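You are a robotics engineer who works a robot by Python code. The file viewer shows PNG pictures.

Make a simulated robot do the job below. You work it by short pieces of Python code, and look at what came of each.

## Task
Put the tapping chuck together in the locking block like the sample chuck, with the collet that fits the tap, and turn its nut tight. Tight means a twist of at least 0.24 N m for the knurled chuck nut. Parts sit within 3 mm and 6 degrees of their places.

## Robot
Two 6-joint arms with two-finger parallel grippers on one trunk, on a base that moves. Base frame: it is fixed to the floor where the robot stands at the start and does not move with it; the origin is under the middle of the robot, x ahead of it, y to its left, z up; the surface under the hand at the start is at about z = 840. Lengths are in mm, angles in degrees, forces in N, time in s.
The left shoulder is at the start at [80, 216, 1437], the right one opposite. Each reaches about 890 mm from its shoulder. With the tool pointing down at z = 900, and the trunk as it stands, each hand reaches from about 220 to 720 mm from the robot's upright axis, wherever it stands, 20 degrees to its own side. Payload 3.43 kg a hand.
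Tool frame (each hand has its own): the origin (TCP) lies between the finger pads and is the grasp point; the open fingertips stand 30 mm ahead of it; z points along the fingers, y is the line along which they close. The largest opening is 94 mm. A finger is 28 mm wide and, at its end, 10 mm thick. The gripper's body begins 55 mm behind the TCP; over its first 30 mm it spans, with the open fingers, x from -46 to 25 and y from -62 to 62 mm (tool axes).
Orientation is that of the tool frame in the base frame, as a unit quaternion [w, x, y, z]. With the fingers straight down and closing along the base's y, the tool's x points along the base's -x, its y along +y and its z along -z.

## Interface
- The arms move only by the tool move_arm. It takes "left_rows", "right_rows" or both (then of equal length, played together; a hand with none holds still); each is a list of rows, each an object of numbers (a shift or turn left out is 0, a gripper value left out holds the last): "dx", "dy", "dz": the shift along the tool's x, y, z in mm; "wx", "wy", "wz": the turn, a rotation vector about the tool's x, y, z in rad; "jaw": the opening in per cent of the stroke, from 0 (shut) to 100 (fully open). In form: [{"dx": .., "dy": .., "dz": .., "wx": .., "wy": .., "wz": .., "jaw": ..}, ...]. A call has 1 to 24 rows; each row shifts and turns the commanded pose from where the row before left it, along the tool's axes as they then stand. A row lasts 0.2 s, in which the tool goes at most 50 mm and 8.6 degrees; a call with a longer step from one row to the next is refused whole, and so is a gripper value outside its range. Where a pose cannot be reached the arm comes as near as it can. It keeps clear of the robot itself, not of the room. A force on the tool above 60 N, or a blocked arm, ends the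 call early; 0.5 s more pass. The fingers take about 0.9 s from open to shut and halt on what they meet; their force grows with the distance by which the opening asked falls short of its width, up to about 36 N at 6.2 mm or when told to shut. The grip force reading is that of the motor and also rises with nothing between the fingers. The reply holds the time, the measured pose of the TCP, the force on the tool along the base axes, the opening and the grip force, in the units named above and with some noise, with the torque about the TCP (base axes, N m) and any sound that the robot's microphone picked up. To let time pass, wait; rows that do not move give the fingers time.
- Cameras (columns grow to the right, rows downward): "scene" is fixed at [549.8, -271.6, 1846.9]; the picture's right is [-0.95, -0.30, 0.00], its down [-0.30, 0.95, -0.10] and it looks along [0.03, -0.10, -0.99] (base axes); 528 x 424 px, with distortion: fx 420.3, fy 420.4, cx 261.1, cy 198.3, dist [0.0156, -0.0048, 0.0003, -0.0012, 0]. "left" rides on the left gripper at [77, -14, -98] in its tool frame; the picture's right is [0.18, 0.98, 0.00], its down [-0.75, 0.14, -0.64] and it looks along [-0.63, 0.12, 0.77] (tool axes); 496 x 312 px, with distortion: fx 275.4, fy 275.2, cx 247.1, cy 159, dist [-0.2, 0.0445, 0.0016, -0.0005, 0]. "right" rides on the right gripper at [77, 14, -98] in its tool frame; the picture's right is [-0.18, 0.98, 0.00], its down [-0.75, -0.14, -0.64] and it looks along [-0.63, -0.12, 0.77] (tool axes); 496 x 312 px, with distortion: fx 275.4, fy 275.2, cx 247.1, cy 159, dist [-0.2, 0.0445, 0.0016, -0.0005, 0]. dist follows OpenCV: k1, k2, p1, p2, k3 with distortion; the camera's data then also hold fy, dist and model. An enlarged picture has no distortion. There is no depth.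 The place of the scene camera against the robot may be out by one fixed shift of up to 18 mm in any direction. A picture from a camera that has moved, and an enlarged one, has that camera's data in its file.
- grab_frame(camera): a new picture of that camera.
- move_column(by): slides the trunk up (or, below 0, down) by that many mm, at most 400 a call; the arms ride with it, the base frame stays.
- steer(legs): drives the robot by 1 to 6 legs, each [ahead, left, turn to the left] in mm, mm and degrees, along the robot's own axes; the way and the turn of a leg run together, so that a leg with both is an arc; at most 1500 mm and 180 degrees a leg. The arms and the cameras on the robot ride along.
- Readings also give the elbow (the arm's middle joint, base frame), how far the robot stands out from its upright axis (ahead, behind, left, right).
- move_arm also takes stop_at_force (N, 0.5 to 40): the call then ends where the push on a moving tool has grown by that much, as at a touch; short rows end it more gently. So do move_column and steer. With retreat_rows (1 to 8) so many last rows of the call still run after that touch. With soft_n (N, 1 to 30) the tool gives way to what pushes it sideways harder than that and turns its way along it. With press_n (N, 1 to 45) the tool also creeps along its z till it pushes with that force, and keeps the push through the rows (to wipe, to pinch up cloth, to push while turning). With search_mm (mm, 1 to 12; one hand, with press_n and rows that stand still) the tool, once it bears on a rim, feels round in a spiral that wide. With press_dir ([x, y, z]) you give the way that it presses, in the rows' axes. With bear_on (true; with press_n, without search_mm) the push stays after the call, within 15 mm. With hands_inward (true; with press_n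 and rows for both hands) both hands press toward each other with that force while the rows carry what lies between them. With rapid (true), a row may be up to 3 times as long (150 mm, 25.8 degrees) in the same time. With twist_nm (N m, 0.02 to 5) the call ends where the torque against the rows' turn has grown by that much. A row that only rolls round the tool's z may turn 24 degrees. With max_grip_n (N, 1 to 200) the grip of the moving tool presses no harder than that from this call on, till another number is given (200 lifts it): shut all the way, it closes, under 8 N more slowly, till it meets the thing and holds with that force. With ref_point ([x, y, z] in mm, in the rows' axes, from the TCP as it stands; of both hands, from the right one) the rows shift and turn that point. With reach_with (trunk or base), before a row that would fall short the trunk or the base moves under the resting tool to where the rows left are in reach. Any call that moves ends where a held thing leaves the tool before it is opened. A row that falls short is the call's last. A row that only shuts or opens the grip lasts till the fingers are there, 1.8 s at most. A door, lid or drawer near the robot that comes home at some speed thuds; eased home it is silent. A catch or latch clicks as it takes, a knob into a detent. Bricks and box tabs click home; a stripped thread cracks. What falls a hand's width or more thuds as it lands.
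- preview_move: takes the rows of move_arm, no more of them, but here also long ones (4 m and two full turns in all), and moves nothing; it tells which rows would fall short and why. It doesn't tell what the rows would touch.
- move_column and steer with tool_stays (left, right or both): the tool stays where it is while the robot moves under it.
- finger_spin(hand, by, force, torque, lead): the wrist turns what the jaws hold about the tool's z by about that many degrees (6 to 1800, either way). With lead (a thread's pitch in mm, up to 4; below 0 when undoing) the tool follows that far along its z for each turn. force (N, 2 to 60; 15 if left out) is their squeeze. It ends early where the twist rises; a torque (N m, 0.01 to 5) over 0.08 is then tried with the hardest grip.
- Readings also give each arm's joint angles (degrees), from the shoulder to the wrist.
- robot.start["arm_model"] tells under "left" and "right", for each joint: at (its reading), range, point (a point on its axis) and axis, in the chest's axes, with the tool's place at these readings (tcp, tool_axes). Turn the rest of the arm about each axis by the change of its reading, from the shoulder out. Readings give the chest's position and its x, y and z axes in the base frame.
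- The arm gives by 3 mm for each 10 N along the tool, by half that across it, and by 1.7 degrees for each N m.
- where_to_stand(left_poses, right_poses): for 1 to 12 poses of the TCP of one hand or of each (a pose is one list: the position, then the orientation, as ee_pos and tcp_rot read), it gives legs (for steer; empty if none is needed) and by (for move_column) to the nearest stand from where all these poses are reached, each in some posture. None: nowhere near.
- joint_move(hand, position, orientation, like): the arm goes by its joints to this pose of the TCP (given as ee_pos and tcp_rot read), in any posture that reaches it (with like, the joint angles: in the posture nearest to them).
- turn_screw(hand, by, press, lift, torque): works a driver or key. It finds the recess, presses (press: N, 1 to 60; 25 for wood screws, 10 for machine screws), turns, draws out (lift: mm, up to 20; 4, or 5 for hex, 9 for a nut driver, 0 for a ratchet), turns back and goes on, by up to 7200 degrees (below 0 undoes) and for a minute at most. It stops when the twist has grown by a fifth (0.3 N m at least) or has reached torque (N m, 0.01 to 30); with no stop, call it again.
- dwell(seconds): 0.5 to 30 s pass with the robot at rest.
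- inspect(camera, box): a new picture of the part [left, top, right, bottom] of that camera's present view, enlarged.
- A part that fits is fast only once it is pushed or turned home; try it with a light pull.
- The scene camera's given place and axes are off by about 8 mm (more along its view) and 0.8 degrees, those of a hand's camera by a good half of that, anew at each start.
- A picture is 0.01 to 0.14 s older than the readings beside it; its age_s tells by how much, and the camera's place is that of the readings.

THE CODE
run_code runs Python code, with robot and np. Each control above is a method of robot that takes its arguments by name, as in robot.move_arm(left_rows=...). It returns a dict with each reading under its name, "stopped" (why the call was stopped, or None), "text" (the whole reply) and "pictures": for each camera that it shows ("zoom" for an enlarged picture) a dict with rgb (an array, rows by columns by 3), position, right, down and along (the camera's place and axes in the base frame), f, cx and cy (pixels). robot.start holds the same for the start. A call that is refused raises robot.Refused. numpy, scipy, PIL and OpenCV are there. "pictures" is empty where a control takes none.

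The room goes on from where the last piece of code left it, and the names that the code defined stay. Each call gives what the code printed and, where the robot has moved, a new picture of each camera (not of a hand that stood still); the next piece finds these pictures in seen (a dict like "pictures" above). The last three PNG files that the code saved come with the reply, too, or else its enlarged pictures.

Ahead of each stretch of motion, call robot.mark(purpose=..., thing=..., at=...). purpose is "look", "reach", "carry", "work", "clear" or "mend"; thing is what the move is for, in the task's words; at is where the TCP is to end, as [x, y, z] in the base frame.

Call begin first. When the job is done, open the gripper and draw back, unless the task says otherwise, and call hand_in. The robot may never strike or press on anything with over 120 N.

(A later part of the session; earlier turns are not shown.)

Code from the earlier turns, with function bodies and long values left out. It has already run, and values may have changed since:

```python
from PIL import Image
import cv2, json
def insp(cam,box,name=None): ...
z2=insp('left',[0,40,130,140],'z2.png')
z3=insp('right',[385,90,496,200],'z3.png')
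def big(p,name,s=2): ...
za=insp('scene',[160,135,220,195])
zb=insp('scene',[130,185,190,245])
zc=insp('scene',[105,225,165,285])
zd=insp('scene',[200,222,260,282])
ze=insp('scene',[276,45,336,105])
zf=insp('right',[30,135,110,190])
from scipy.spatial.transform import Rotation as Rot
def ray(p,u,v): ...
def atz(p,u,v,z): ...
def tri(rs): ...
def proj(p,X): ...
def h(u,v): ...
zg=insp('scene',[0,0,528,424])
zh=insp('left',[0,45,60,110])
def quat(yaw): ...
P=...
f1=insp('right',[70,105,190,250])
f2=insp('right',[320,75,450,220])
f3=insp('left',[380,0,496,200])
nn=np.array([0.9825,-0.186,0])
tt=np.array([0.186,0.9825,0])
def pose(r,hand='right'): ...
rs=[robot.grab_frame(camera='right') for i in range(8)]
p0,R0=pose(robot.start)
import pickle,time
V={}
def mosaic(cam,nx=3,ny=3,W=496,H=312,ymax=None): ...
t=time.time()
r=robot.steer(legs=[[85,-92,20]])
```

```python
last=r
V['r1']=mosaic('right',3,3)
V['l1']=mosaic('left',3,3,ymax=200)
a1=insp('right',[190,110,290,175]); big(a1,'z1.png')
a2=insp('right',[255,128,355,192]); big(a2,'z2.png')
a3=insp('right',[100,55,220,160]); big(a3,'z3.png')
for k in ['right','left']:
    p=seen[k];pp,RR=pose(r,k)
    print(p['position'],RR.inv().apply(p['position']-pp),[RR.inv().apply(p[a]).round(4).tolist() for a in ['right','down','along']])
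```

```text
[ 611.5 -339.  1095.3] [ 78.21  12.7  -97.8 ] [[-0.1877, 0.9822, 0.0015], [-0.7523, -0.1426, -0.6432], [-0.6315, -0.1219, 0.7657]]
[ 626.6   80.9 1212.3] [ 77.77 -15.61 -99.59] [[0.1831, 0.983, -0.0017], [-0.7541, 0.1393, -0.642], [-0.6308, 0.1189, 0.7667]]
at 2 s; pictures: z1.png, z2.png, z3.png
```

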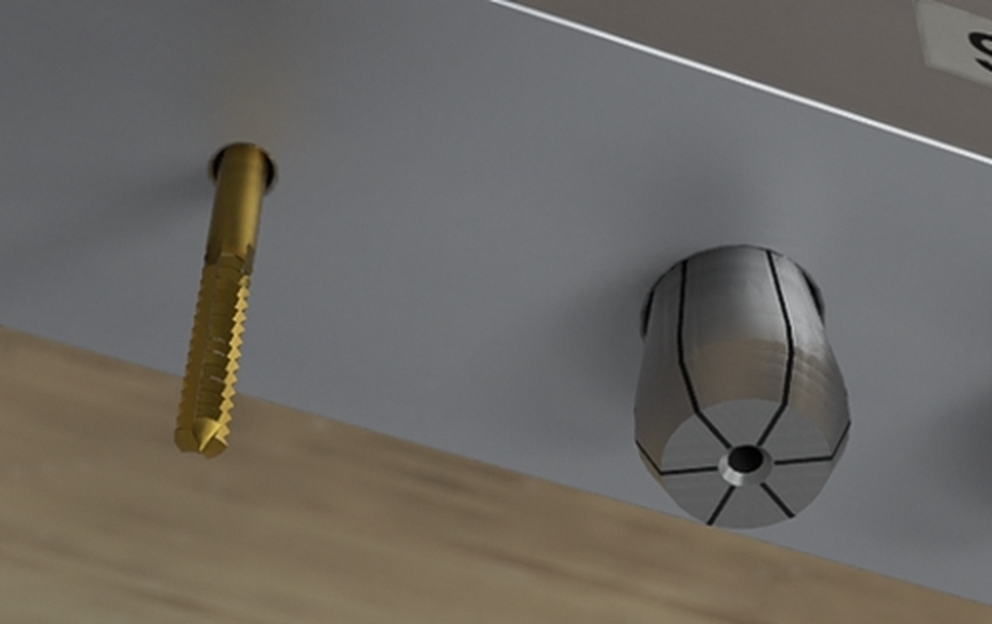

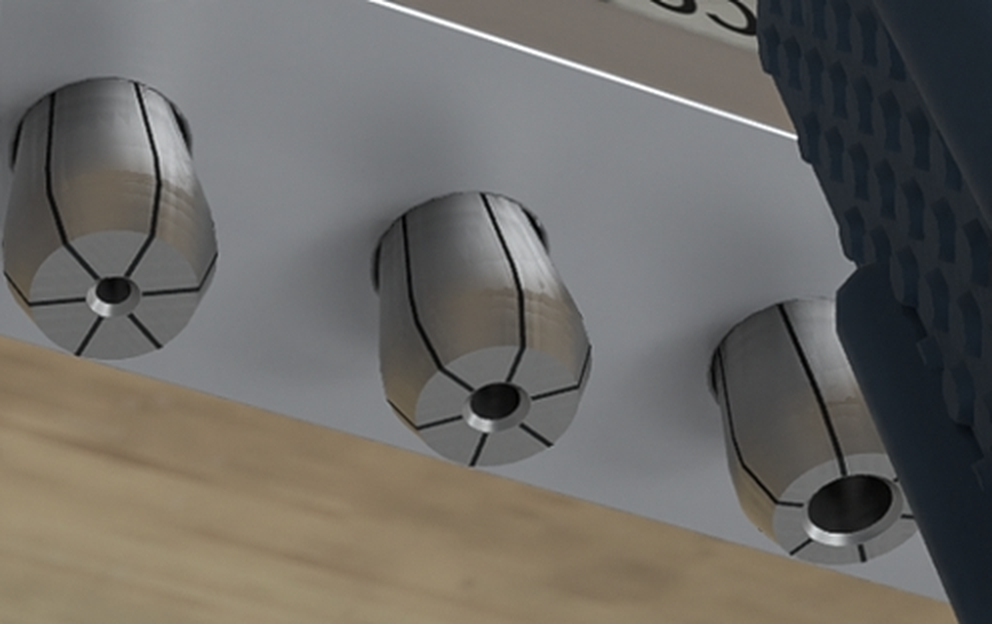

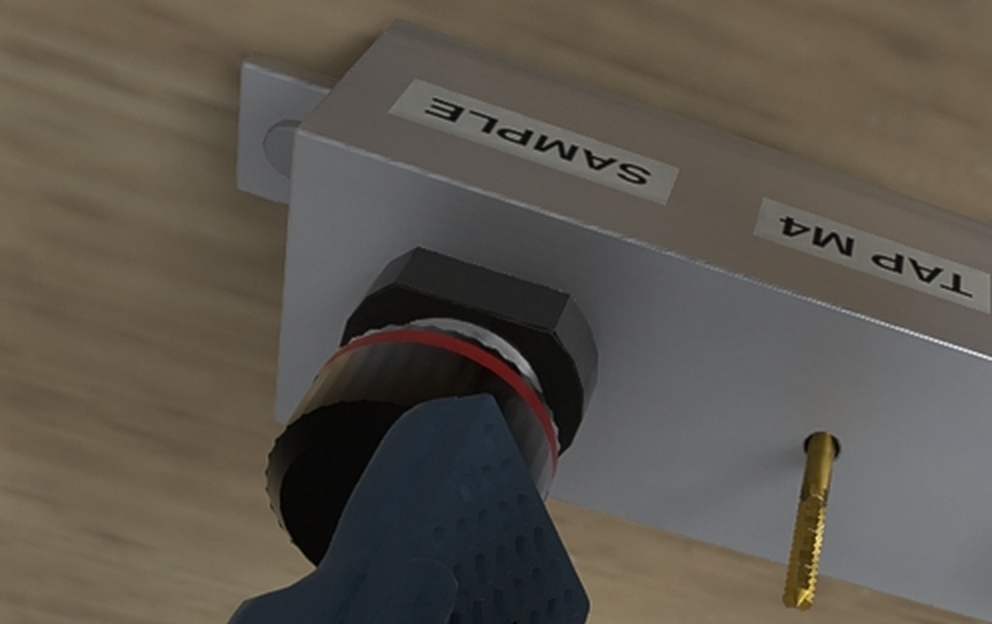

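```python
from scipy.optimize import least_squares
from scipy import ndimage as ndi
CAL={'r':np.zeros(6),'l':np.zeros(6),'s':np.zeros(6)}; ZT=836.
def Rm(p):
    M=np.c_[p['right'],p['down'],p['along']].astype(float);U,_,Vt=np.linalg.svd(M);return U@Vt
def cor(p,c):
    c=CAL[c] if isinstance(c,str) else c
    M=Rm(p);q=dict(p);q['position']=np.array(p['position'])+M@c[:3]
    M2=M@Rot.from_rotvec(c[3:]).as_matrix();q['right'],q['down'],q['along']=M2.T;return q
X0,X1,Y0,Y1=350,1200,-830,350
def ortho(name,z):
    xs,ys=np.meshgrid(np.arange(X0,X1,1.),np.arange(Y0,Y1,1.));P=np.c_[xs.ravel(),ys.ravel(),np.full(xs.size,z)]
    out=np.zeros(xs.shape,np.float32);m=np.zeros(xs.shape,bool)
    for p in V[name]:
        q=cor(p,name[0]);uv=proj(q,P).astype(np.float32);H,W=p['rgb'].shape[:2]
        ok=((uv[:,0]>=0)&(uv[:,0]<=W-1)&(uv[:,1]>=0)&(uv[:,1]<=H-1)&((P-q['position'])@q['along']>0)).reshape(xs.shape)
        if ok.sum()<10: continue
        src=p['rgb'].astype(np.float32)
        if name[0]!='s': src=cv2.GaussianBlur(src,(0,0),1.2)
        im=cv2.remap(src,uv[:,0].reshape(xs.shape),uv[:,1].reshape(xs.shape),cv2.INTER_LINEAR)
        ok&=(im[...,0]>im[...,2]*0.98)&(im[...,0]>50)
        g=np.log(im.mean(2)+1);okf=ok.astype(np.float32)
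        hp=g-cv2.GaussianBlur(g*okf,(0,0),5)/(cv2.GaussianBlur(okf,(0,0),5)+1e-6)
        out[ok]=np.clip(hp[ok],-.12,.12);m|=ok
    return out,m
def normxy(p,X):
    d=(np.atleast_2d(X)-p['position'])@Rm(p);return d[:,:2]/d[:,2:]
def match(a,b,O,S=25,hw=24,step=24,thr=.7):
    A,ma=O[a];B,mb=O[b];res=[]
    for y in range(hw+S,A.shape[0]-hw-S-1,step):
        for x in range(hw+S,A.shape[1]-hw-S-1,step):
            if ma[y-hw:y+hw+1,x-hw:x+hw+1].mean()<.99 or mb[y-hw:y+hw+1,x-hw:x+hw+1].mean()<.99: continue
            c=cv2.matchTemplate(B[y-hw-S:y+hw+S+1,x-hw-S:x+hw+S+1],A[y-hw:y+hw+1,x-hw:x+hw+1],cv2.TM_CCOEFF_NORMED)
            j,i=np.unravel_index(c.argmax(),c.shape)
            if c.max()<thr or min(i,j)==0 or max(i,j)==2*S: continue
            g=np.array([c[j,i+1]-c[j,i-1],c[j+1,i]-c[j-1,i]])/2
            hxy=(c[j+1,i+1]+c[j-1,i-1]-c[j+1,i-1]-c[j-1,i+1])/4
            Hs=np.array([[c[j,i+1]+c[j,i-1]-2*c[j,i],hxy],[hxy,c[j+1,i]+c[j-1,i]-2*c[j,i]]])
            d=-np.linalg.solve(Hs,g)
            if abs(d).max()>1.2: continue
            Pa=[X0+x,Y0+y,ZT];Pb=[X0+x+i-S+d[0],Y0+y+j-S+d[1],ZT]
            res.append(np.r_[normxy(cor(V[a][0],a[0]),Pa)[0],normxy(cor(V[b][0],b[0]),Pb)[0],Pb[0]-Pa[0],Pb[1]-Pa[1]])
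    return np.array(res)
O={k:ortho(k,ZT) for k in V}
MT={}
for a,b in [('r0','scene0'),('r1','scene0'),('l0','scene0'),('l1','scene0'),('r0','r1'),('l0','l1'),('l0','r1')]:
    m=match(a,b,O,S=35); print(a,b,len(m), np.median(m[:,4:],0) if len(m) else None, np.std(m[:,4:],0) if len(m) else None)
    if len(m): MT[a,b]=m
Image.fromarray(np.hstack([(O[k][0]*1000+128).astype(np.uint8) for k in ['scene0','r1']])).save('z1.png')
```

```text
r0 scene0 115 [13.85 -1.42] [2.47 2.16]
r1 scene0 162 [19.77  2.05] [2.89 2.37]
l0 scene0 140 [28.42 -7.16] [2.66 5.35]
l1 scene0 34 [33.27 -5.04] [0.9 3.1]
r0 r1 13 [-6.92 -3.24] [0.65 0.51]
l0 l1 90 [-4.8 -0.5] [0.66 0.87]
l0 r1 62 [ 4.35 -9.21] [3.63 3.73]
at 2 s; pictures: z1.png
```

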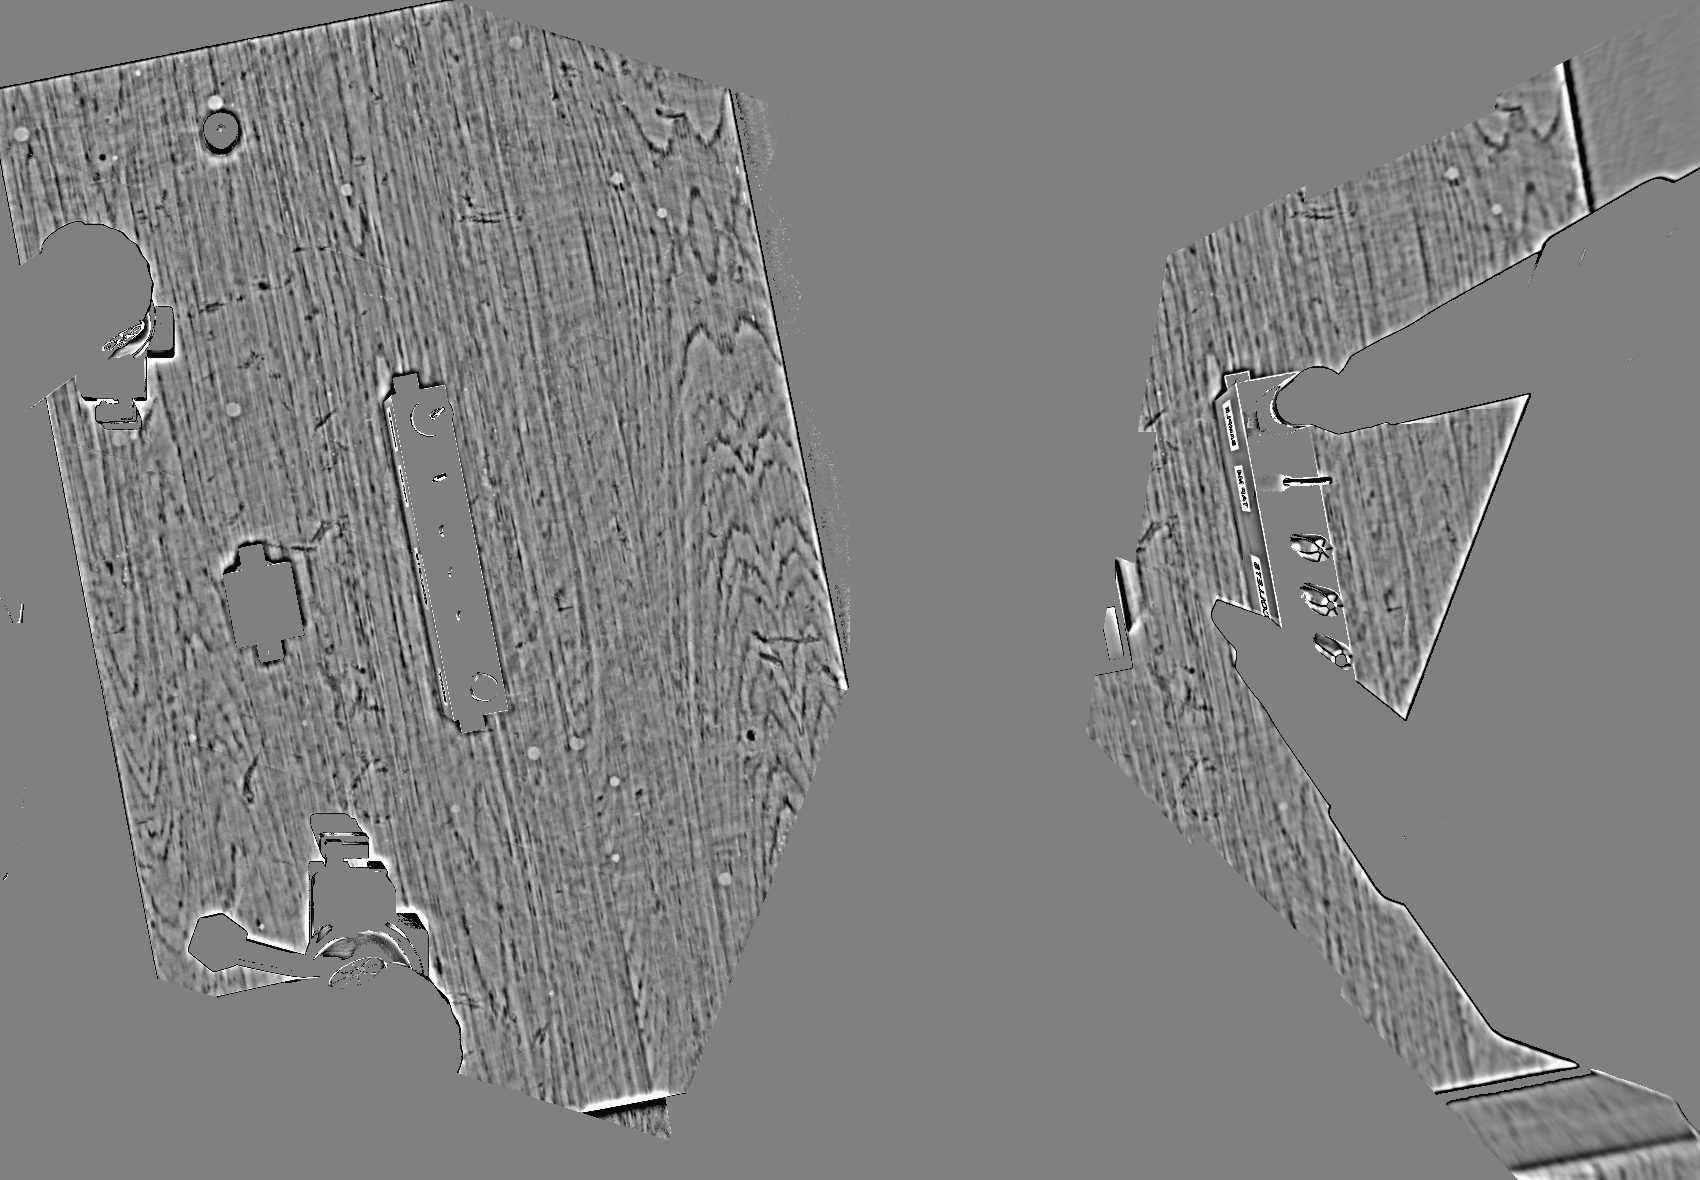

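```python
# nominal mount of the right camera in the tool frame
NOM_R=np.c_[[-0.1838,0.983,0.0],[-0.7530,-0.1408,-0.6428],[-0.6319,-0.1181,0.7660]]
U,_,Vt=np.linalg.svd(NOM_R);NOM_R=U@Vt;NOM_T=np.array([77.2,14.,-98.4])
def toolpose(p):
    M=Rm(p)@NOM_R.T;return np.array(p['position'])-M@NOM_T,Rot.from_matrix(M)
FING=[(f1,(623,72),1,-1),(f1,(692,221),-1,-1),(f2,(250,94),1,1),(f2,(246,268),-1,1)]
def onplane(q,xy,z):
    d=np.c_[xy,np.ones(len(xy))]@Rm(q).T;return q['position']+d*((z-q['position'][2])/d[:,2:])
def solve(sig_p=.3,sig_r=.0006,fw=1.,verbose=True):
    global ZT,DV
    names=[k for k in V if k[0]!='s' and any(k in ab for ab in MT)]
    def unpack(x):
        return {'r':x[:6],'l':x[6:12],'s':x[12:18]},x[18],x[19:22],{k:x[22+6*i:28+6*i] for i,k in enumerate(names)}
    def f(x,parts=False):
        C,z,fg,dv=unpack(x);out={}
        Q={k:cor(cor(V[k][0],C[k[0]]),dv.get(k,np.zeros(6))) for k in V}
        for (a,b),m in MT.items():
            e=(onplane(Q[a],m[:,:2],z)-onplane(Q[b],m[:,2:4],z))[:,:2].ravel()/.3
            out[a,b]=np.sign(e)*np.sqrt(np.log1p(e*e))
        e=[]
        for p,uv,sx,sy in FING:
            tp,tR=toolpose(p);o,d=ray(cor(p,C['r']),*h(*uv));o=tR.inv().apply(o-tp);d=tR.inv().apply(d)
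            X=o+d*(fg[2]-o[2])/d[2];e+=[X[0]-sx*fg[0],X[1]-sy*fg[1]]
        out['fing']=np.array(e)/.3*fw
        out['prior']=np.r_[C['r']/np.r_[[3]*3,[.006]*3],C['l']/np.r_[[3]*3,[.006]*3],C['s']/np.r_[[15]*3,[.015]*3],(z-840)/8,(fg-[14,47.3,30])/[1,.7,.5]]
        out['dv']=np.concatenate([v/np.r_[[sig_p]*3,[sig_r]*3] for v in dv.values()])
        return out if parts else np.concatenate(list(out.values()))
    x0=np.r_[CAL['r'],CAL['l'],CAL['s'],ZT,14,47,30,np.zeros(6*len(names))]
    s=least_squares(f,x0,x_scale='jac')
    C,ZT,fg,DV=unpack(s.x);CAL.update(C)
    if verbose:
        sd=np.sqrt(np.diag(np.linalg.inv(s.jac.T@s.jac)))
        for k in C: print(k,C[k][:3],np.degrees(C[k][3:]))
        print('sd r',sd[:3],np.degrees(sd[3:6]),'z',ZT,sd[18],'fing',fg)
        for k,v in f(s.x,True).items(): print(k,len(v),round(np.sqrt(np.mean(v**2)),2),end='; ')
        print()
        for k,v in DV.items(): print(k,v[:3],np.degrees(v[3:]))
solve()
O={k:ortho(k,ZT) for k in V}
for a,b in list(MT): MT[a,b]=match(a,b,O,S=6)
solve(fw=0.001); solve()
```

```text
r [ 0.22 -4.3   2.38] [-0.03  0.43  0.18]
l [-7.19  0.98 -3.3 ] [ 0.2  -0.24 -0.55]
s [ 9.1  12.14 16.86] [ 0.17  0.58 -0.24]
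sd r [0.2  0.37 1.43] [0.03 0.06 0.07] z 838.5705224195775 1.412315158325477 fing [13.59 47.02 29.93]
('r0', 'scene0') 230 0.37; ('r1', 'scene0') 324 0.42; ('l0', 'scene0') 280 0.47; ('l1', 'scene0') 68 0.49; ('r0', 'r1') 26 0.54; ('l0', 'l1') 180 0.4; ('l0', 'r1') 124 0.55; fing 8 0.97; prior 22 0.91; dv 24 1.0; 
r0 [-0.23 -0.38 -0.08] [ 0.05 -0.07 -0.  ]
l0 [-0.08  0.28  0.26] [ 0.01 -0.    0.01]
r1 [0.3  0.4  0.13] [-0.05  0.08  0.02]
l1 [ 0.   -0.27 -0.29] [-0.01  0.   -0.02]
r [ 3.13 -3.34  1.61] [-0.06  0.44  0.17]
l [-5.57  1.78 -3.94] [ 0.15 -0.23 -0.57]
s [ 9.62 14.94 17.69] [ 0.19  0.49 -0.25]
sd r [2.42 1.97 2.06] [0.03 0.11 0.13] z 840.683149092826 2.3553004479689648 fing [14.  47.3 30. ]
('r0', 'scene0') 216 0.29; ('r1', 'scene0') 298 0.35; ('l0', 'scene0') 370 0.25; ('l1', 'scene0') 280 0.26; ('r0', 'r1') 16 0.64; ('l0', 'l1') 190 0.43; ('l0', 'r1') 136 0.43; fing 8 0.01; prior 22 0.87; dv 24 1.1; 
r0 [-0.14 -0.5  -0.14] [ 0.06 -0.07 -0.  ]
l0 [-0.01  0.34  0.27] [0.04 0.01 0.02]
r1 [0.17 0.47 0.15] [-0.06  0.07  0.  ]
l1 [-0.05 -0.33 -0.31] [-0.04 -0.01 -0.03]
r [ 0.27 -4.4   2.57] [-0.06  0.41  0.2 ]
l [-6.98  1.15 -3.24] [ 0.15 -0.25 -0.54]
s [10.27 12.59 16.44] [ 0.2   0.5  -0.21]
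sd r [0.2  0.37 1.43] [0.03 0.06 0.06] z 838.2783056906094 1.407881401796822 fing [13.57 46.96 29.93]
('r0', 'scene0') 216 0.29; ('r1', 'scene0') 298 0.35; ('l0', 'scene0') 370 0.25; ('l1', 'scene0') 280 0.26; ('r0', 'r1') 16 0.64; ('l0', 'l1') 190 0.43; ('l0', 'r1') 136 0.43; fing 8 1.0; prior 22 0.9; dv 24 1.12; 
r0 [-0.23 -0.45 -0.11] [ 0.06 -0.07  0.01]
l0 [-0.12  0.34  0.27] [0.04 0.01 0.02]
r1 [0.3  0.48 0.16] [-0.06  0.08  0.01]
l1 [ 0.05 -0.33 -0.3 ] [-0.04 -0.01 -0.03]
at 2 s; pictures: none, as the robot has not moved
```

```python
solve(sig_p=.5,sig_r=.0015)
def C(p,view): return cor(cor(p,view[0]),DV.get(view,np.zeros(6)))
def T(*obs): return tri([ray(C(p,v),*(h(*uv) if s==2 else uv)) for p,v,uv,s in obs])
sc='scene0'
for n,a,b in [('front-right',(809,328),(252,116)),('front-left',(598,718),(432,116)),('hole',(527,426),(296,181)),('back-left',(245,523),(333,236)),('jaw fr',(741,400),(300,138)),('jaw back',(431,232),(227,245))]:
    print(n,T((zd,sc,a,2),(z3,'r0',b,1)))
print('nut top',T((ze,sc,(528,403),2),(zf,'r0',(446,380),2)))
for n,a,b,c in [('c1',(609,196),(217,213),(113,297)),('c2',(479,420),(301,238),(496,408)),('c3',(347,647),(380,263),(853,510))]:
    print(n,T((zb,sc,a,2),(z2,'l0',b,1),(a2,'r1',c,2)))
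print('tap base',T((za,sc,(370,646),2),(zh,'l0',(466,428),2),(a1,'r1',(243,169),2)))
print('tap tip',T((zh,'l0',(281,530),2),(a1,'r1',(201,450),2)))
print('rack corner',T((za,sc,(770,266),2),(a3,'r1',(298,128),2)))
print('flange top corner',T((za,sc,(572,432),2),(a3,'r1',(556,335),2),(zh,'l0',(94,287),2)))
b1=insp('left',[0,0,90,57]); big(b1,'z1.png')
```

```text
r [ 0.28 -4.38  2.29] [-0.06  0.41  0.14]
l [-6.48  1.12 -3.53] [ 0.13 -0.23 -0.56]
s [10.66 12.94 15.72] [ 0.21  0.48 -0.24]
sd r [0.26 0.39 1.46] [0.06 0.08 0.08] z 838.3090459400269 1.5045212756877027 fing [13.6  47.05 29.94]
('r0', 'scene0') 216 0.29; ('r1', 'scene0') 298 0.35; ('l0', 'scene0') 370 0.24; ('l1', 'scene0') 280 0.26; ('r0', 'r1') 16 0.65; ('l0', 'l1') 190 0.42; ('l0', 'r1') 136 0.43; fing 8 0.92; prior 22 0.88; dv 24 0.63; 
r0 [-0.29 -0.49 -0.12] [ 0.06 -0.06  0.04]
l0 [-0.24  0.38  0.2 ] [ 0.06 -0.    0.01]
r1 [0.44 0.53 0.24] [-0.07  0.09  0.04]
l1 [ 0.06 -0.35 -0.3 ] [-0.05 -0.01 -0.04]
front-right (array([ 550.99, -254.85,  889.78]), [0.03, 0.03])
front-left (array([ 563.52, -187.5 ,  890.15]), [0.05, 0.05])
hole (array([ 588.16, -226.84,  890.26]), [0.01, 0.01])
back-left (array([ 625.17, -199.05,  890.47]), [0.07, 0.07])
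jaw fr (array([ 557.51, -241.23,  898.68]), [0.13, 0.13])
jaw back (array([ 611.52, -251.32,  899.32]), [0.45, 0.45])
nut top (array([ 550.03, -683.43,  862.86]), [0.05, 0.05])
c1 (array([ 758.02, -294.48,  908.52]), [0.31, 0.33, 0.16])
c2 (array([ 765.61, -255.33,  908.19]), [0.26, 0.2, 0.13])
c3 (array([ 773.15, -216.11,  908.44]), [0.23, 0.41, 0.2])
tap base (array([ 748.82, -343.51,  885.94]), [0.06, 0.21, 0.15])
tap tip (array([ 748.92, -343.36,  926.95]), [0.07, 0.07])
rack corner (array([ 708.16, -421.88,  884.56]), [0.06, 0.06])
flange top corner (array([ 727.26, -384.02,  897.79]), [0.78, 0.75, 0.16])
at 2 s; pictures: z1.png
```

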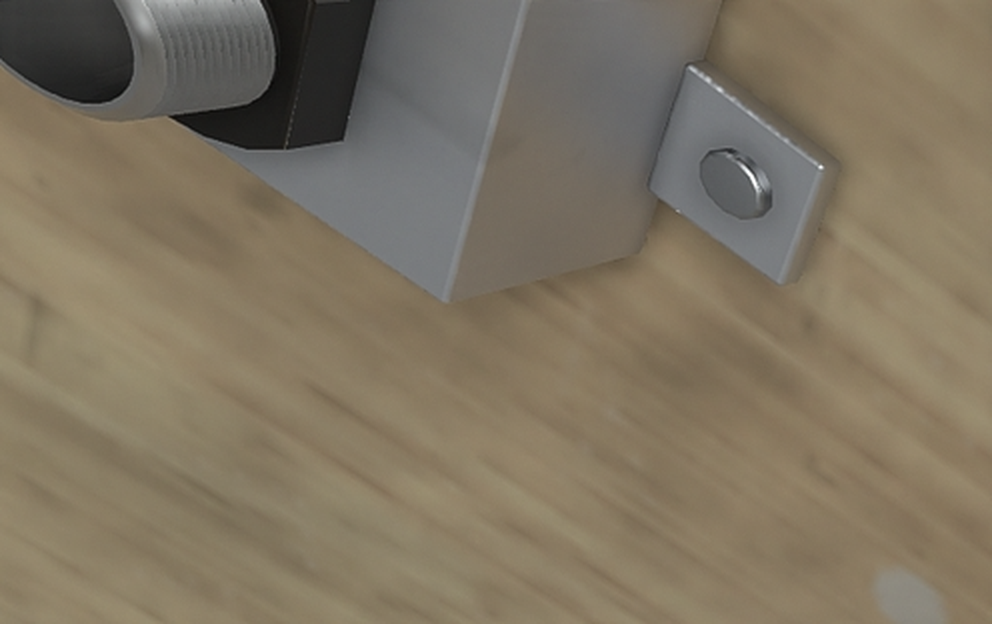

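```python
def A(p,v,uv,z,s=2): return atz(C(p,v),*(h(*uv) if s==2 else uv),z)
fl=[A(zc,sc,uv,897.5) for uv in [(490,339),(614,407),(524,567)]]
print(fl,(fl[0]+fl[2])/2,np.linalg.norm(fl[0]-fl[2]),np.linalg.norm(fl[1]-fl[2]),np.degrees(np.arctan2(*(fl[0]-fl[1])[1::-1])))
for z in [920,925,930,935]: print(z,A(zc,sc,(463,455),z),np.linalg.norm(A(zc,sc,(383,457),z)-A(zc,sc,(549,457),z)))
for z in [890,895,900,905]: print('floor',z,A(zc,sc,(505,452),z))
J=[A(zd,sc,uv,899) for uv in [(494,266),(371,490),(677,365),(554,589)]]
print(J,np.mean(J,0),np.linalg.norm(J[0]-J[2]),np.degrees(np.arctan2(*(J[1]-J[0]+J[3]-J[2])[1::-1])))
print('gap low',np.linalg.norm(A(zd,sc,(507,268),893)-A(zd,sc,(669,360),896)))
print('hole top d',np.linalg.norm(A(zd,sc,(456,426),890.2)-A(zd,sc,(599,426),890.2)))
for z in [845,850,855,860]: print('hole floor',A(zd,sc,(541,420),z),np.linalg.norm(A(zd,sc,(486,420),z)-A(zd,sc,(597,420),z)))
for z in [935,940,945]: print('sample nut',A(za,sc,(494,290),z))
for z in [970,975,980,985]: print('sample tap',A(za,sc,(461,250),z))
rows=[]
for z in [885.5]: print('shank',np.linalg.norm(A(a1,'r1',(217,190),889)-A(a1,'r1',(265,196),889)))
for nm,a,b in [('c1',(96,290),(131,290)),('c2',(469,401),(520,401)),('c3',(807,507),(892,503))]: print(nm,np.linalg.norm(A(a2,'r1',a,907.4)-A(a2,'r1',b,907.4)))
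```

```text
[array([ 793.14, -168.16,  897.5 ]), array([ 771.4, -164.2,  897.5]), array([ 776.35, -136.89,  897.5 ])] [ 784.74 -152.52  897.5 ] 35.48873212022609 27.758994311847353 -10.310489051023707
920 [ 784.93 -152.87  920.  ] 24.962907059889965
925 [ 783.56 -153.48  925.  ] 24.825738720307058
930 [ 782.19 -154.1   930.  ] 24.688570380724045
935 [ 780.83 -154.71  935.  ] 24.55140204114125
floor 890 [ 787.07 -151.65  890.  ]
floor 895 [ 785.74 -152.24  895.  ]
floor 900 [ 784.41 -152.84  900.  ]
floor 905 [ 783.07 -153.44  905.  ]
[array([ 600.3 , -248.99,  899.  ]), array([ 607.51, -210.46,  899.  ]), array([ 568.52, -243.22,  899.  ]), array([ 575.85, -204.77,  899.  ])] [ 588.05 -226.86  899.  ] 32.30225191319237 79.30476606092941
gap low 29.35728054429476
hole top d 22.327102558485915
hole floor [ 588.79 -226.67  845.  ] 18.16707256411093
hole floor [ 588.52 -226.86  850.  ] 18.074848014757663
hole floor [ 588.25 -227.05  855.  ] 17.982623465404277
hole floor [ 587.98 -227.24  860.  ] 17.890398916051
sample nut [ 737.7 -397.   935. ]
sample nut [ 736.57 -396.26  940.  ]
sample nut [ 735.45 -395.52  945.  ]
sample tap [ 736.35 -395.94  970.  ]
sample tap [ 735.18 -395.18  975.  ]
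sample tap [ 734.02 -394.41  980.  ]
sample tap [ 732.85 -393.65  985.  ]
shank 4.460158909442585
c1 3.235513115326876
c2 4.905081960686125
c3 8.383478127582878
at 2 s; pictures: none, as the robot has not moved
```

```python
def Ry(yaw): return Rot.from_euler('z',yaw,degrees=True)*Rot.from_matrix(np.diag([-1.,1,-1]))
def ypr(R): return (R*Ry(0).inv()).as_euler('ZYX',degrees=True)
def rows_from(poses,jaws=None):
    rows=[]
    for i in range(1,len(poses)):
        (p0,R0),(p1,R1)=poses[i-1],poses[i]
        d=R0.inv().apply(np.array(p1)-p0);w=(R0.inv()*R1).as_rotvec()
        row=dict(zip(['dx','dy','dz','wx','wy','wz'],map(float,np.r_[d,w])))
        if jaws is not None and jaws[i] is not None: row['jaw']=float(jaws[i])
        rows.append(row)
    return rows
from math import comb
def path(start,pts,R1,n,jaw=None,jaw0=None):
    p0,R0=start;P=np.array([p0]+list(pts),float);k=len(P)-1
    w=(R0.inv()*R1).as_rotvec();poses=[];jaws=[]
    for i in range(n+1):
        u=i/n;s=u*u*(3-2*u)
        poses.append((sum(comb(k,j)*s**j*(1-s)**(k-j)*P[j] for j in range(k+1)),R0*Rot.from_rotvec(w*s)))
        jaws.append(None if jaw is None else (jaw if jaw0 is None else jaw0+(jaw-jaw0)*min(1,u*1.3))/94*100)
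    return rows_from(poses,jaws)
def brief(r):
    p,R=pose(r)
    print('t',r['time_s'],'stop',r['stopped'],'p',p,'ypr',ypr(R),'F',r['right_ft_force'],'T',r['right_wrist_torque'],'open',r['right_opening'],'grip',r['right_gripper_force'],'j',r['right_joint angles'],'chest z',r['chest position'][2])
    known=set(robot.start.keys())
    for k in r:
        if k not in known: print('  ',k,':',r[k])
def move(rows,**kw):
    global last
    last=robot.move_arm(right_rows=rows,**kw);brief(last);return last
def localize(name,S=8,hw=20,step=16,verbose=False):
    V[name]=mosaic('right',3,3)
    O[name]=ortho(name,ZT)
    MT[name,'scene0']=match(name,'scene0',O,S=S,hw=hw,step=step)
    solve(sig_p=.5,sig_r=.0015,verbose=verbose)
    p,R=vpose(name);p2,R2=toolpose(V[name][0])
    print(name,len(MT[name,'scene0']),'visual',p,ypr(R),'given',p2,ypr(R2))
    return p,R
def mount():
    c=CAL['r'];return NOM_T+NOM_R@c[:3],NOM_R@Rot.from_rotvec(c[3:]).as_matrix()
def vpose(name):
    q=C(V[name][0],name);t,M=mount();R=Rm(q)@M.T
    return q['position']-R@t,Rot.from_matrix(R)
BODY=np.array([784.75,-152.6]);BLK=np.array([588.1,-226.85])
st=vpose('r1');print(st[0],ypr(st[1]))
rows=path(st,[[760,-195,998],[*BODY,966]],Ry(79.5),12,jaw=46,jaw0=94)
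print(robot.preview_move(right_rows=rows)['text'])
```

```text
[ 689.39 -324.77  997.19] [20.31 -0.09 -0.01]
every row is in reach
at 2 s; pictures: scene
```

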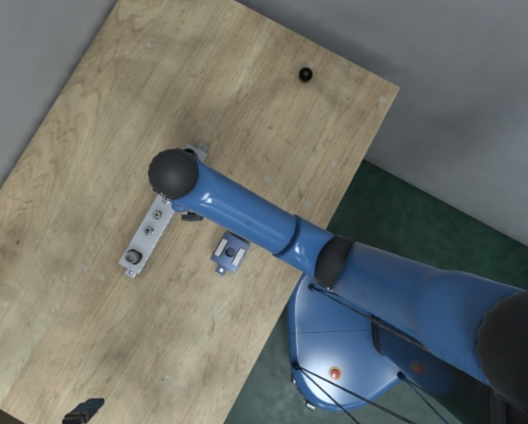

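```python
robot.mark(purpose='reach',thing='chuck body',at=[784.8,-152.6,931.5])
r=move(rows)
localize('r2',verbose=True)
g1=insp('right',[170,60,330,170]); big(g1,'z1.png')
```

```text
t 4.7 stop None p [ 783.1 -151.6  967.6] ypr [79.61  0.23 -0.1 ] F [0.4, 0.9, -0.3] T [0.01, 0.0, 0.0] open 47.5 grip 0.0 j [10.0, 32.0, 0.0, 68.9, -0.1, -100.8, -69.2] chest z 1437.5
   right joints allow a turn about the tool's z of : [240.0, -100.0]
r [ 0.3  -4.36  1.52] [-0.08  0.41  0.17]
l [-5.83  0.94 -4.01] [ 0.12 -0.2  -0.59]
s [11.24 13.52 14.93] [ 0.23  0.46 -0.27]
sd r [0.24 0.38 1.11] [0.05 0.08 0.08] z 838.3556478936467 1.1531100843473023 fing [13.67 47.29 29.97]
('r0', 'scene0') 216 0.28; ('r1', 'scene0') 298 0.35; ('l0', 'scene0') 370 0.25; ('l1', 'scene0') 280 0.27; ('r0', 'r1') 16 0.65; ('l0', 'l1') 190 0.41; ('l0', 'r1') 136 0.42; ('r2', 'scene0') 528 0.28; fing 8 0.96; prior 22 0.86; dv 30 0.78; 
r0 [-0.35 -0.73  0.16] [ 0.07 -0.03 -0.02]
l0 [-0.36  0.29  0.12] [ 0.06 -0.    0.01]
r1 [0.74 0.4  0.62] [-0.05  0.12 -0.02]
l1 [ 0.2  -0.27 -0.23] [-0.05 -0.01 -0.05]
r2 [-0.09  0.26 -0.73] [-0.03 -0.05  0.13]
r2 264 visual [ 783.17 -153.22  966.98] [79.51  0.11  0.01] given [ 783.06 -152.93  966.21] [79.64  0.15 -0.03]
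at 5 s; pictures: scene, right, z1.png
```

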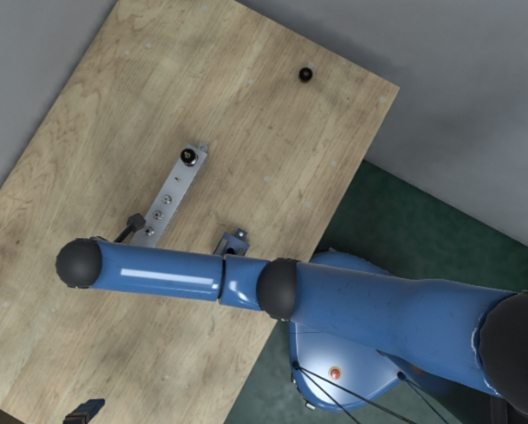

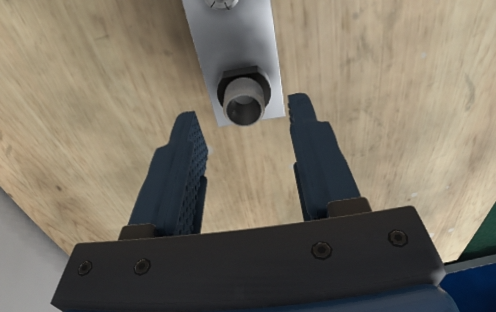

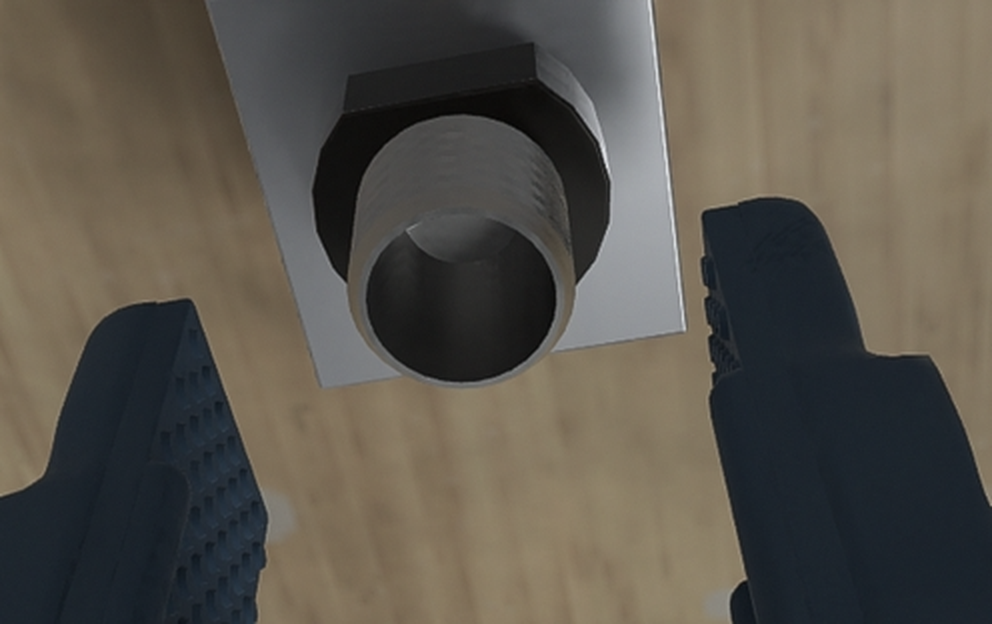

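```python
def intool(p,uv,axis,val,s=2):
    t,M=mount();u,v=h(*uv) if s==2 else uv
    d=M@np.array([(u-p['cx'])/p['f'],(v-p['cy'])/p['f'],1]);return t+d*(val-t[axis])/d[axis]
for uv in [(190,299),(268,516),(702,212)]: print('finger',intool(g1,uv,2,30))
for p,uv,_,_ in FING: print('finger0',intool(p,uv,2,30))
print('top',T((zc,sc,(462,455),2),(g1,'r2',(461,296),2)))
c1=T((zc,sc,(490,339),2),(g1,'r2',(344,112),2));c2=T((zc,sc,(614,407),2),(g1,'r2',(536,79),2));print(c1,c2)
print('bottom',A(g1,'r2',(350,75),885.5),A(g1,'r2',(533,43),885.5))
d=A(g1,'r2',(344,112),897.5)-A(g1,'r2',(536,79),897.5);print('flat dir',np.degrees(np.arctan2(d[1],d[0])))
print('rack c',T((zc,sc,(292,539),2),(g1,'r2',(320,387),2)),T((zc,sc,(575,697),2),(g1,'r2',(685,331),2)))
def blk(): return T((zd,sc,(527,426),2),(z3,'r0',(296,181),1))[0]
print('blk',blk())
```

```text
finger [ 13.71 -24.34  30.  ]
finger [-13.01 -24.18  30.  ]
finger [13.71 24.25 30.  ]
finger0 [ 13.56 -47.17  30.  ]
finger0 [-13.14 -47.4   30.  ]
finger0 [13.72 47.29 30.  ]
finger0 [-14.26  47.35  30.  ]
top (array([ 784.79, -152.17,  918.36]), [0.36, 0.36])
(array([ 793.24, -167.45,  895.34]), [0.15, 0.15]) (array([ 770.97, -163.75,  897.12]), [0.19, 0.19])
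bottom [ 792.8  -167.86  885.5 ] [ 770.83 -163.57  885.5 ]
flat dir -11.076107998029567
rack c (array([ 815.59, -127.41,  883.68]), [0.09, 0.09]) (array([ 764.86, -118.19,  884.77]), [0.05, 0.05])
blk [ 587.69 -226.53  890.35]
at 5 s; pictures: none, as the robot has not moved
```

```python
st=vpose('r2')
rows=path(st,[[784.6,-152.2,930.7]],Ry(79.4),5,jaw=34,jaw0=46)+[{'jaw':0}]
r=move(rows)
localize('r3')
g2=insp('right',[170,80,330,190]); big(g2,'z1.png')
```

```text
t 6.5 stop None p [ 783.7 -151.4  930.6] ypr [79.7   0.09  0.07] F [0.2, -0.2, 0.0] T [0.03, 0.04, 0.0] open 23.6 grip 36.1 j [9.9, 32.0, 0.0, 62.3, -0.1, -94.3, -69.2] chest z 1437.5
   right joints allow a turn about the tool's z of : [240.0, -100.0]
r3 216 visual [ 784.53 -153.07  930.68] [79.61  0.12  0.08] given [ 785.17 -153.42  930.82] [79.56  0.19  0.08]
at 7 s; pictures: scene, right, z1.png
```

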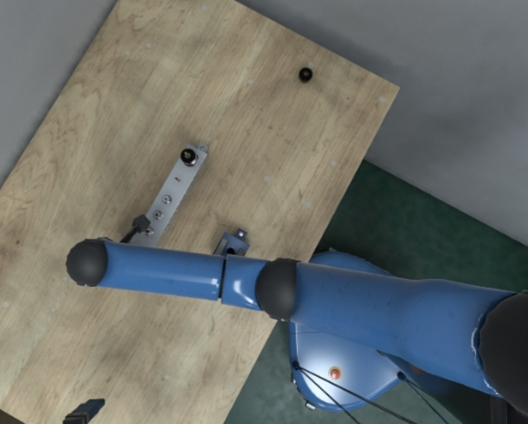

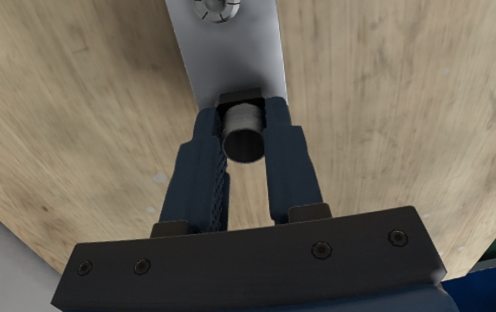

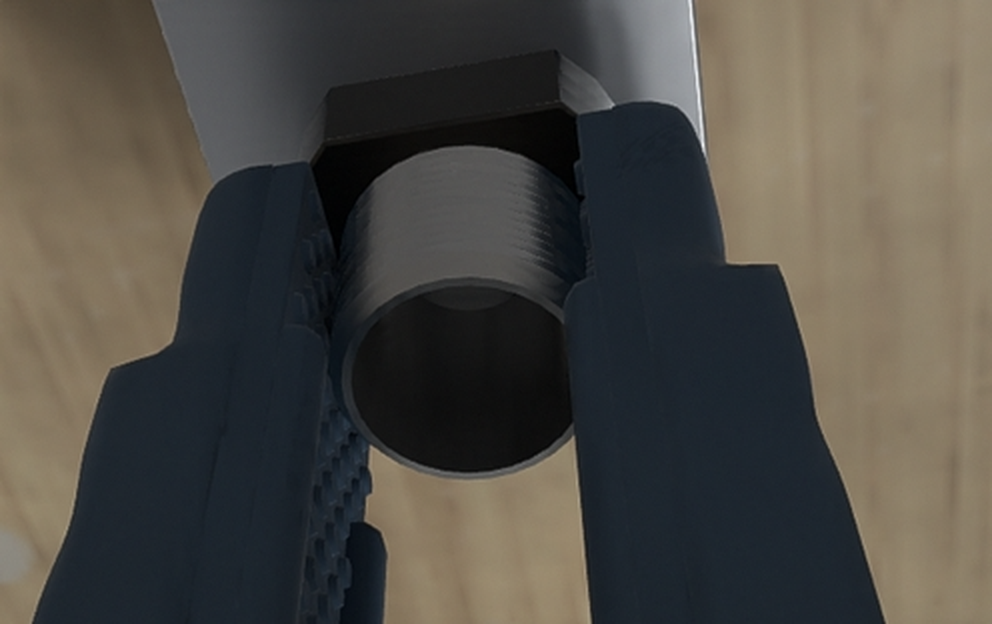

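```python
print('rack c',T((zc,sc,(614,407),2),(g2,'r3',(560,106),2),(g1,'r2',(536,79),2)))
for uv in [(328,88),(557,50)]: print('flange bottom',intool(g2,uv,2,930.7-885))
print('top',intool(g2,(467,377),2,930.7-919.5))
robot.mark(purpose='carry',thing='chuck body',at=[588,-226.6,936])
last=robot.move_column(by=48);brief(last)
localize('r4')
g3=insp('right',[170,50,330,190]); big(g3,'z1.png')
```

```text
rack c (array([ 771.41, -163.72,  896.69]), [0.25, 0.15, 0.11])
flange bottom [ 13.08 -11.92  45.7 ]
flange bottom [12.86 11.36 45.7 ]
top [ 0.4  -0.12 11.2 ]
t 7.7 stop None p [ 784.  -150.4  978.9] ypr [79.7   0.09  0.07] F [0.1, -0.5, -2.0] T [-0.02, 0.01, 0.01] open 23.5 grip 36.0 j [9.9, 32.1, 0.0, 62.2, -0.1, -94.3, -69.2] chest z 1484.2
r4 291 visual [ 785.63 -152.71  977.83] [79.6   0.12  0.09] given [ 786.59 -151.43  978.07] [79.55  0.08  0.09]
at 8 s; pictures: scene, right, left, z1.png
```

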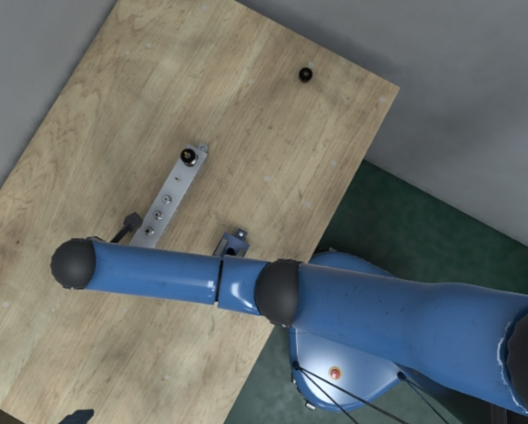

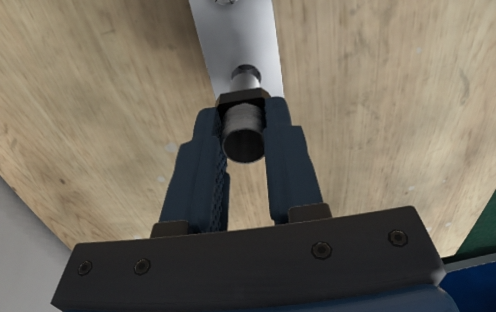

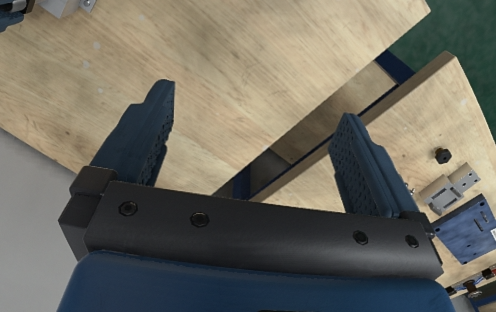

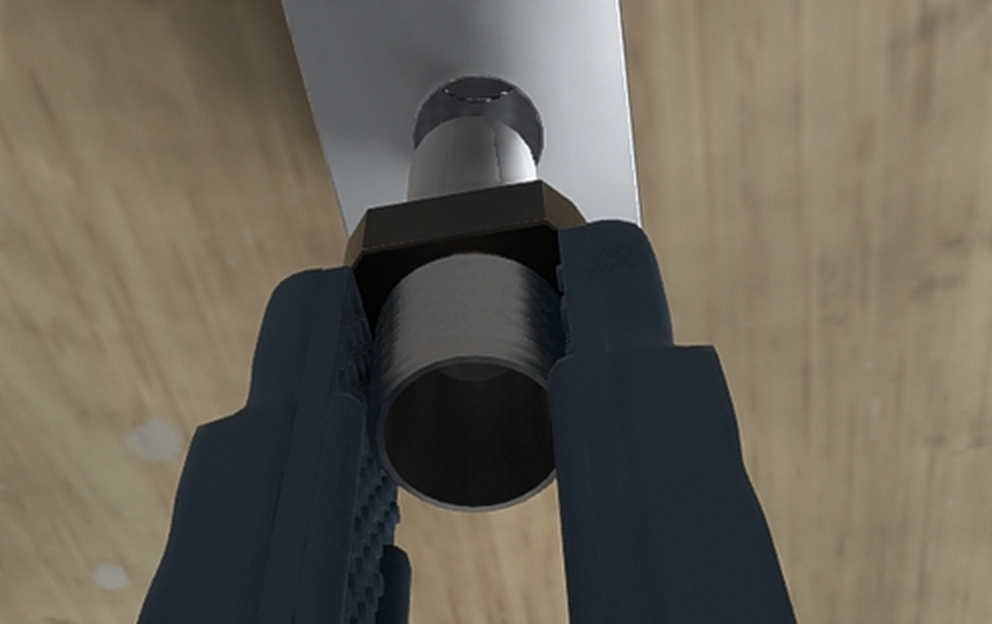

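```python
e=intool(g3,(470,116),0,7.5);print('shank end',e)
for uv in [(367,209),(541,180)]: print('flange bottom',intool(g3,uv,2,45.7))
print('rack hole',A(g3,'r4',(479,134),884.8),np.linalg.norm(A(g3,'r4',(414,134),884.8)-A(g3,'r4',(545,134),884.8)))
print('shank w',intool(g3,(409,185),0,0),intool(g3,(537,172),0,0))
B=blk();print(B)
assert 70<e[2]<88
zh_=904+e[2]
rows=path(vpose('r4'),[[770,-158,zh_+14],[600,-220,zh_+12],[B[0],B[1],zh_]],Ry(-10.6),16)
pv=robot.preview_move(right_rows=rows)['text'];print(pv)
if pv.startswith('every'):
    r=move(rows)
    localize('r5',verbose=True)
    g4=insp('right',[160,10,340,130]); big(g4,'z1.png')
```

```text
shank end [ 7.5   0.8  83.84]
flange bottom [ 13.12 -11.75  45.7 ]
flange bottom [12.92 11.16 45.7 ]
rack hole [ 784.41 -153.15  884.8 ] 21.884950242057347
shank w [  0.   -10.53  79.3 ] [ 0.    9.96 75.9 ]
[ 588.09 -226.17  890.02]
every row is in reach
t 11.2 stop None p [ 586.7 -224.6  987.4] ypr [-10.91  -0.43   0.27] F [-0.3, -0.1, -2.4] T [-0.01, 0.01, -0.03] open 23.5 grip 36.3 j [16.2, -2.1, 0.0, 111.7, 0.1, -109.2, 15.1] chest z 1484.8
   right joints allow a turn about the tool's z of : [150.0, -180.0]
r [ 0.33 -4.43  1.61] [-0.1   0.41  0.16]
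l [-5.29  1.79 -4.16] [ 0.09 -0.2  -0.59]
s [12.2  13.77 13.3 ] [ 0.24  0.38 -0.25]
sd r [0.21 0.36 0.85] [0.04 0.07 0.07] z 838.2552746384663 0.8864395917089654 fing [13.67 47.26 29.98]
('r0', 'scene0') 216 0.29; ('r1', 'scene0') 298 0.35; ('l0', 'scene0') 370 0.25; ('l1', 'scene0') 280 0.28; ('r0', 'r1') 16 0.65; ('l0', 'l1') 190 0.41; ('l0', 'r1') 136 0.42; ('r2', 'scene0') 528 0.28; ('r3', 'scene0') 432 0.21; ('r4', 'scene0') 582 0.25; ('r5', 'scene0') 978 0.33; fing 8 0.96; prior 22 0.84; dv 48 1.03; 
r0 [-0.28 -0.5  -0.11] [ 0.07 -0.03  0.  ]
l0 [-0.29  0.14  0.  ] [ 0.06 -0.    0.01]
r1 [0.81 1.01 0.54] [-0.06  0.11 -0.  ]
l1 [ 0.14 -0.09 -0.12] [-0.06 -0.01 -0.05]
r2 [-0.71  1.01 -0.78] [-0.02 -0.07  0.14]
r3 [0.46 0.52 0.27] [-0.08  0.03 -0.03]
r4 [ 0.37 -1.03 -1.07] [ 0.02  0.02 -0.05]
r5 [-0.09 -1.11  1.2 ] [0.06 0.01 0.05]
r5 489 visual [ 587.2  -225.35  986.93] [-10.94  -0.33   0.29] given [ 587.38 -225.37  988.66] [-10.91  -0.38   0.24]
at 11 s; pictures: scene, right, z1.png
```

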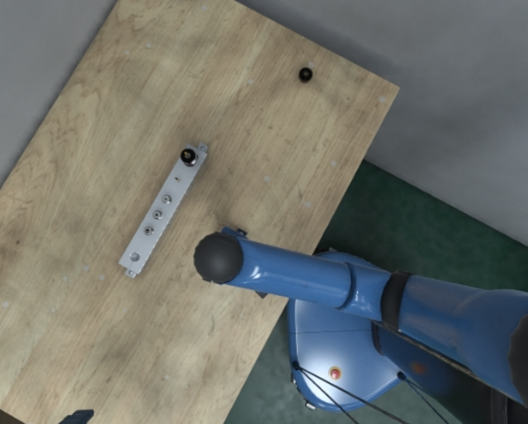

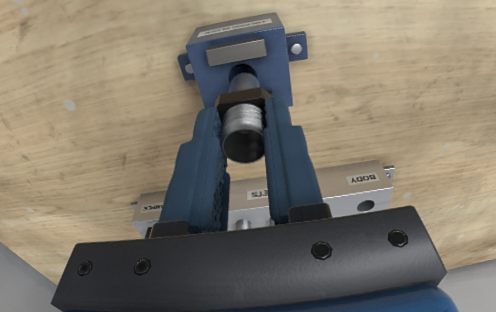

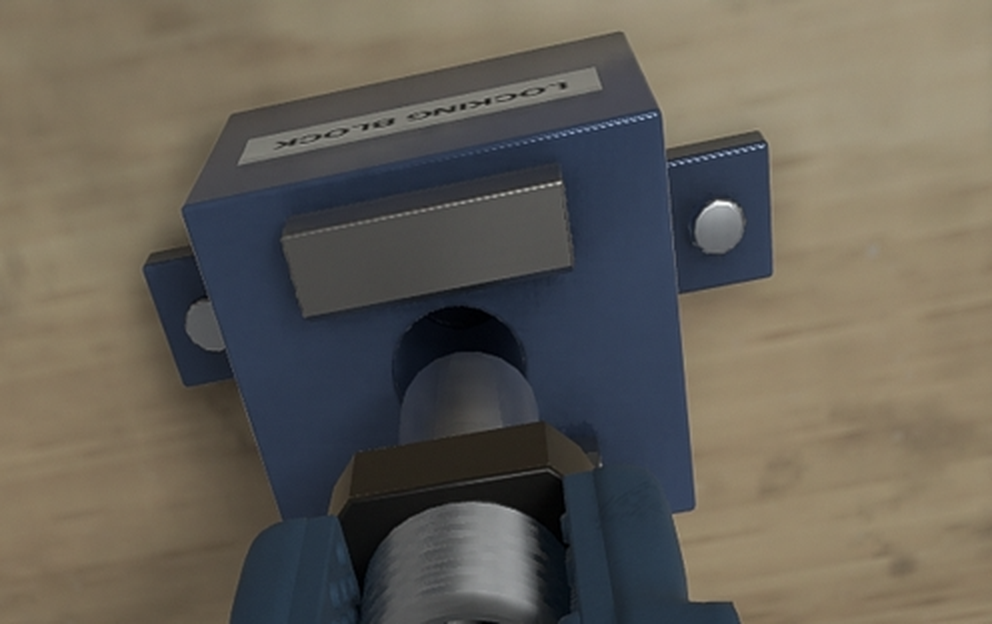

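```python
_solve=solve
def solve(sig_p=.8,sig_r=.0012,fw=1.,verbose=True): return _solve(.8,.0012,fw,verbose)
solve(verbose=False)
B=blk();st=vpose('r5');print(B,st[0],ypr(st[1]))
print(T((zd,sc,(809,328),2),(z3,'r0',(252,116),1),(g4,'r5',(184,208),2)),T((zd,sc,(598,718),2),(z3,'r0',(432,116),1),(g4,'r5',(660,112),2)))
print('hole',A(g4,'r5',(459,368),890))
R1=Ry(-10.5);tg=B+R1.apply([.4,.2,0])
rows=path(st,[[tg[0],tg[1],980],[tg[0],tg[1],975]],R1,3)
rows+=[{'dz':5.}]*7+[{'dz':3.},{'dz':2.},{'dz':1.5},{'dz':1.}]
r=move(rows,stop_at_force=8)
localize('r6')
g5=insp('right',[150,30,350,170]); big(g5,'z1.png')
```

```text
[ 588.23 -226.17  890.17] [ 587.2  -225.28  986.89] [-10.93  -0.33   0.28]
(array([ 550.96, -254.43,  889.91]), [0.19, 0.08, 0.17]) (array([ 563.55, -187.07,  890.3 ]), [0.36, 0.16, 0.46])
hole [ 587.72 -226.86  890.  ]
t 14.3 stop None p [ 587.1 -226.2  935.8] ypr [-10.33   0.1   -0.12] F [1.5, -1.9, 0.3] T [-0.11, -0.05, -0.04] open 23.5 grip 35.9 j [16.2, -2.8, 0.0, 102.9, -0.2, -100.2, 14.5] chest z 1484.9
   right joints allow a turn about the tool's z of : [150.0, -180.0]
r6 347 visual [ 587.98 -226.44  935.01] [-10.43   0.13  -0.14] given [ 588.06 -226.4   935.9 ] [-10.32   0.12  -0.25]
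at 14 s; pictures: scene, right, z1.png
```

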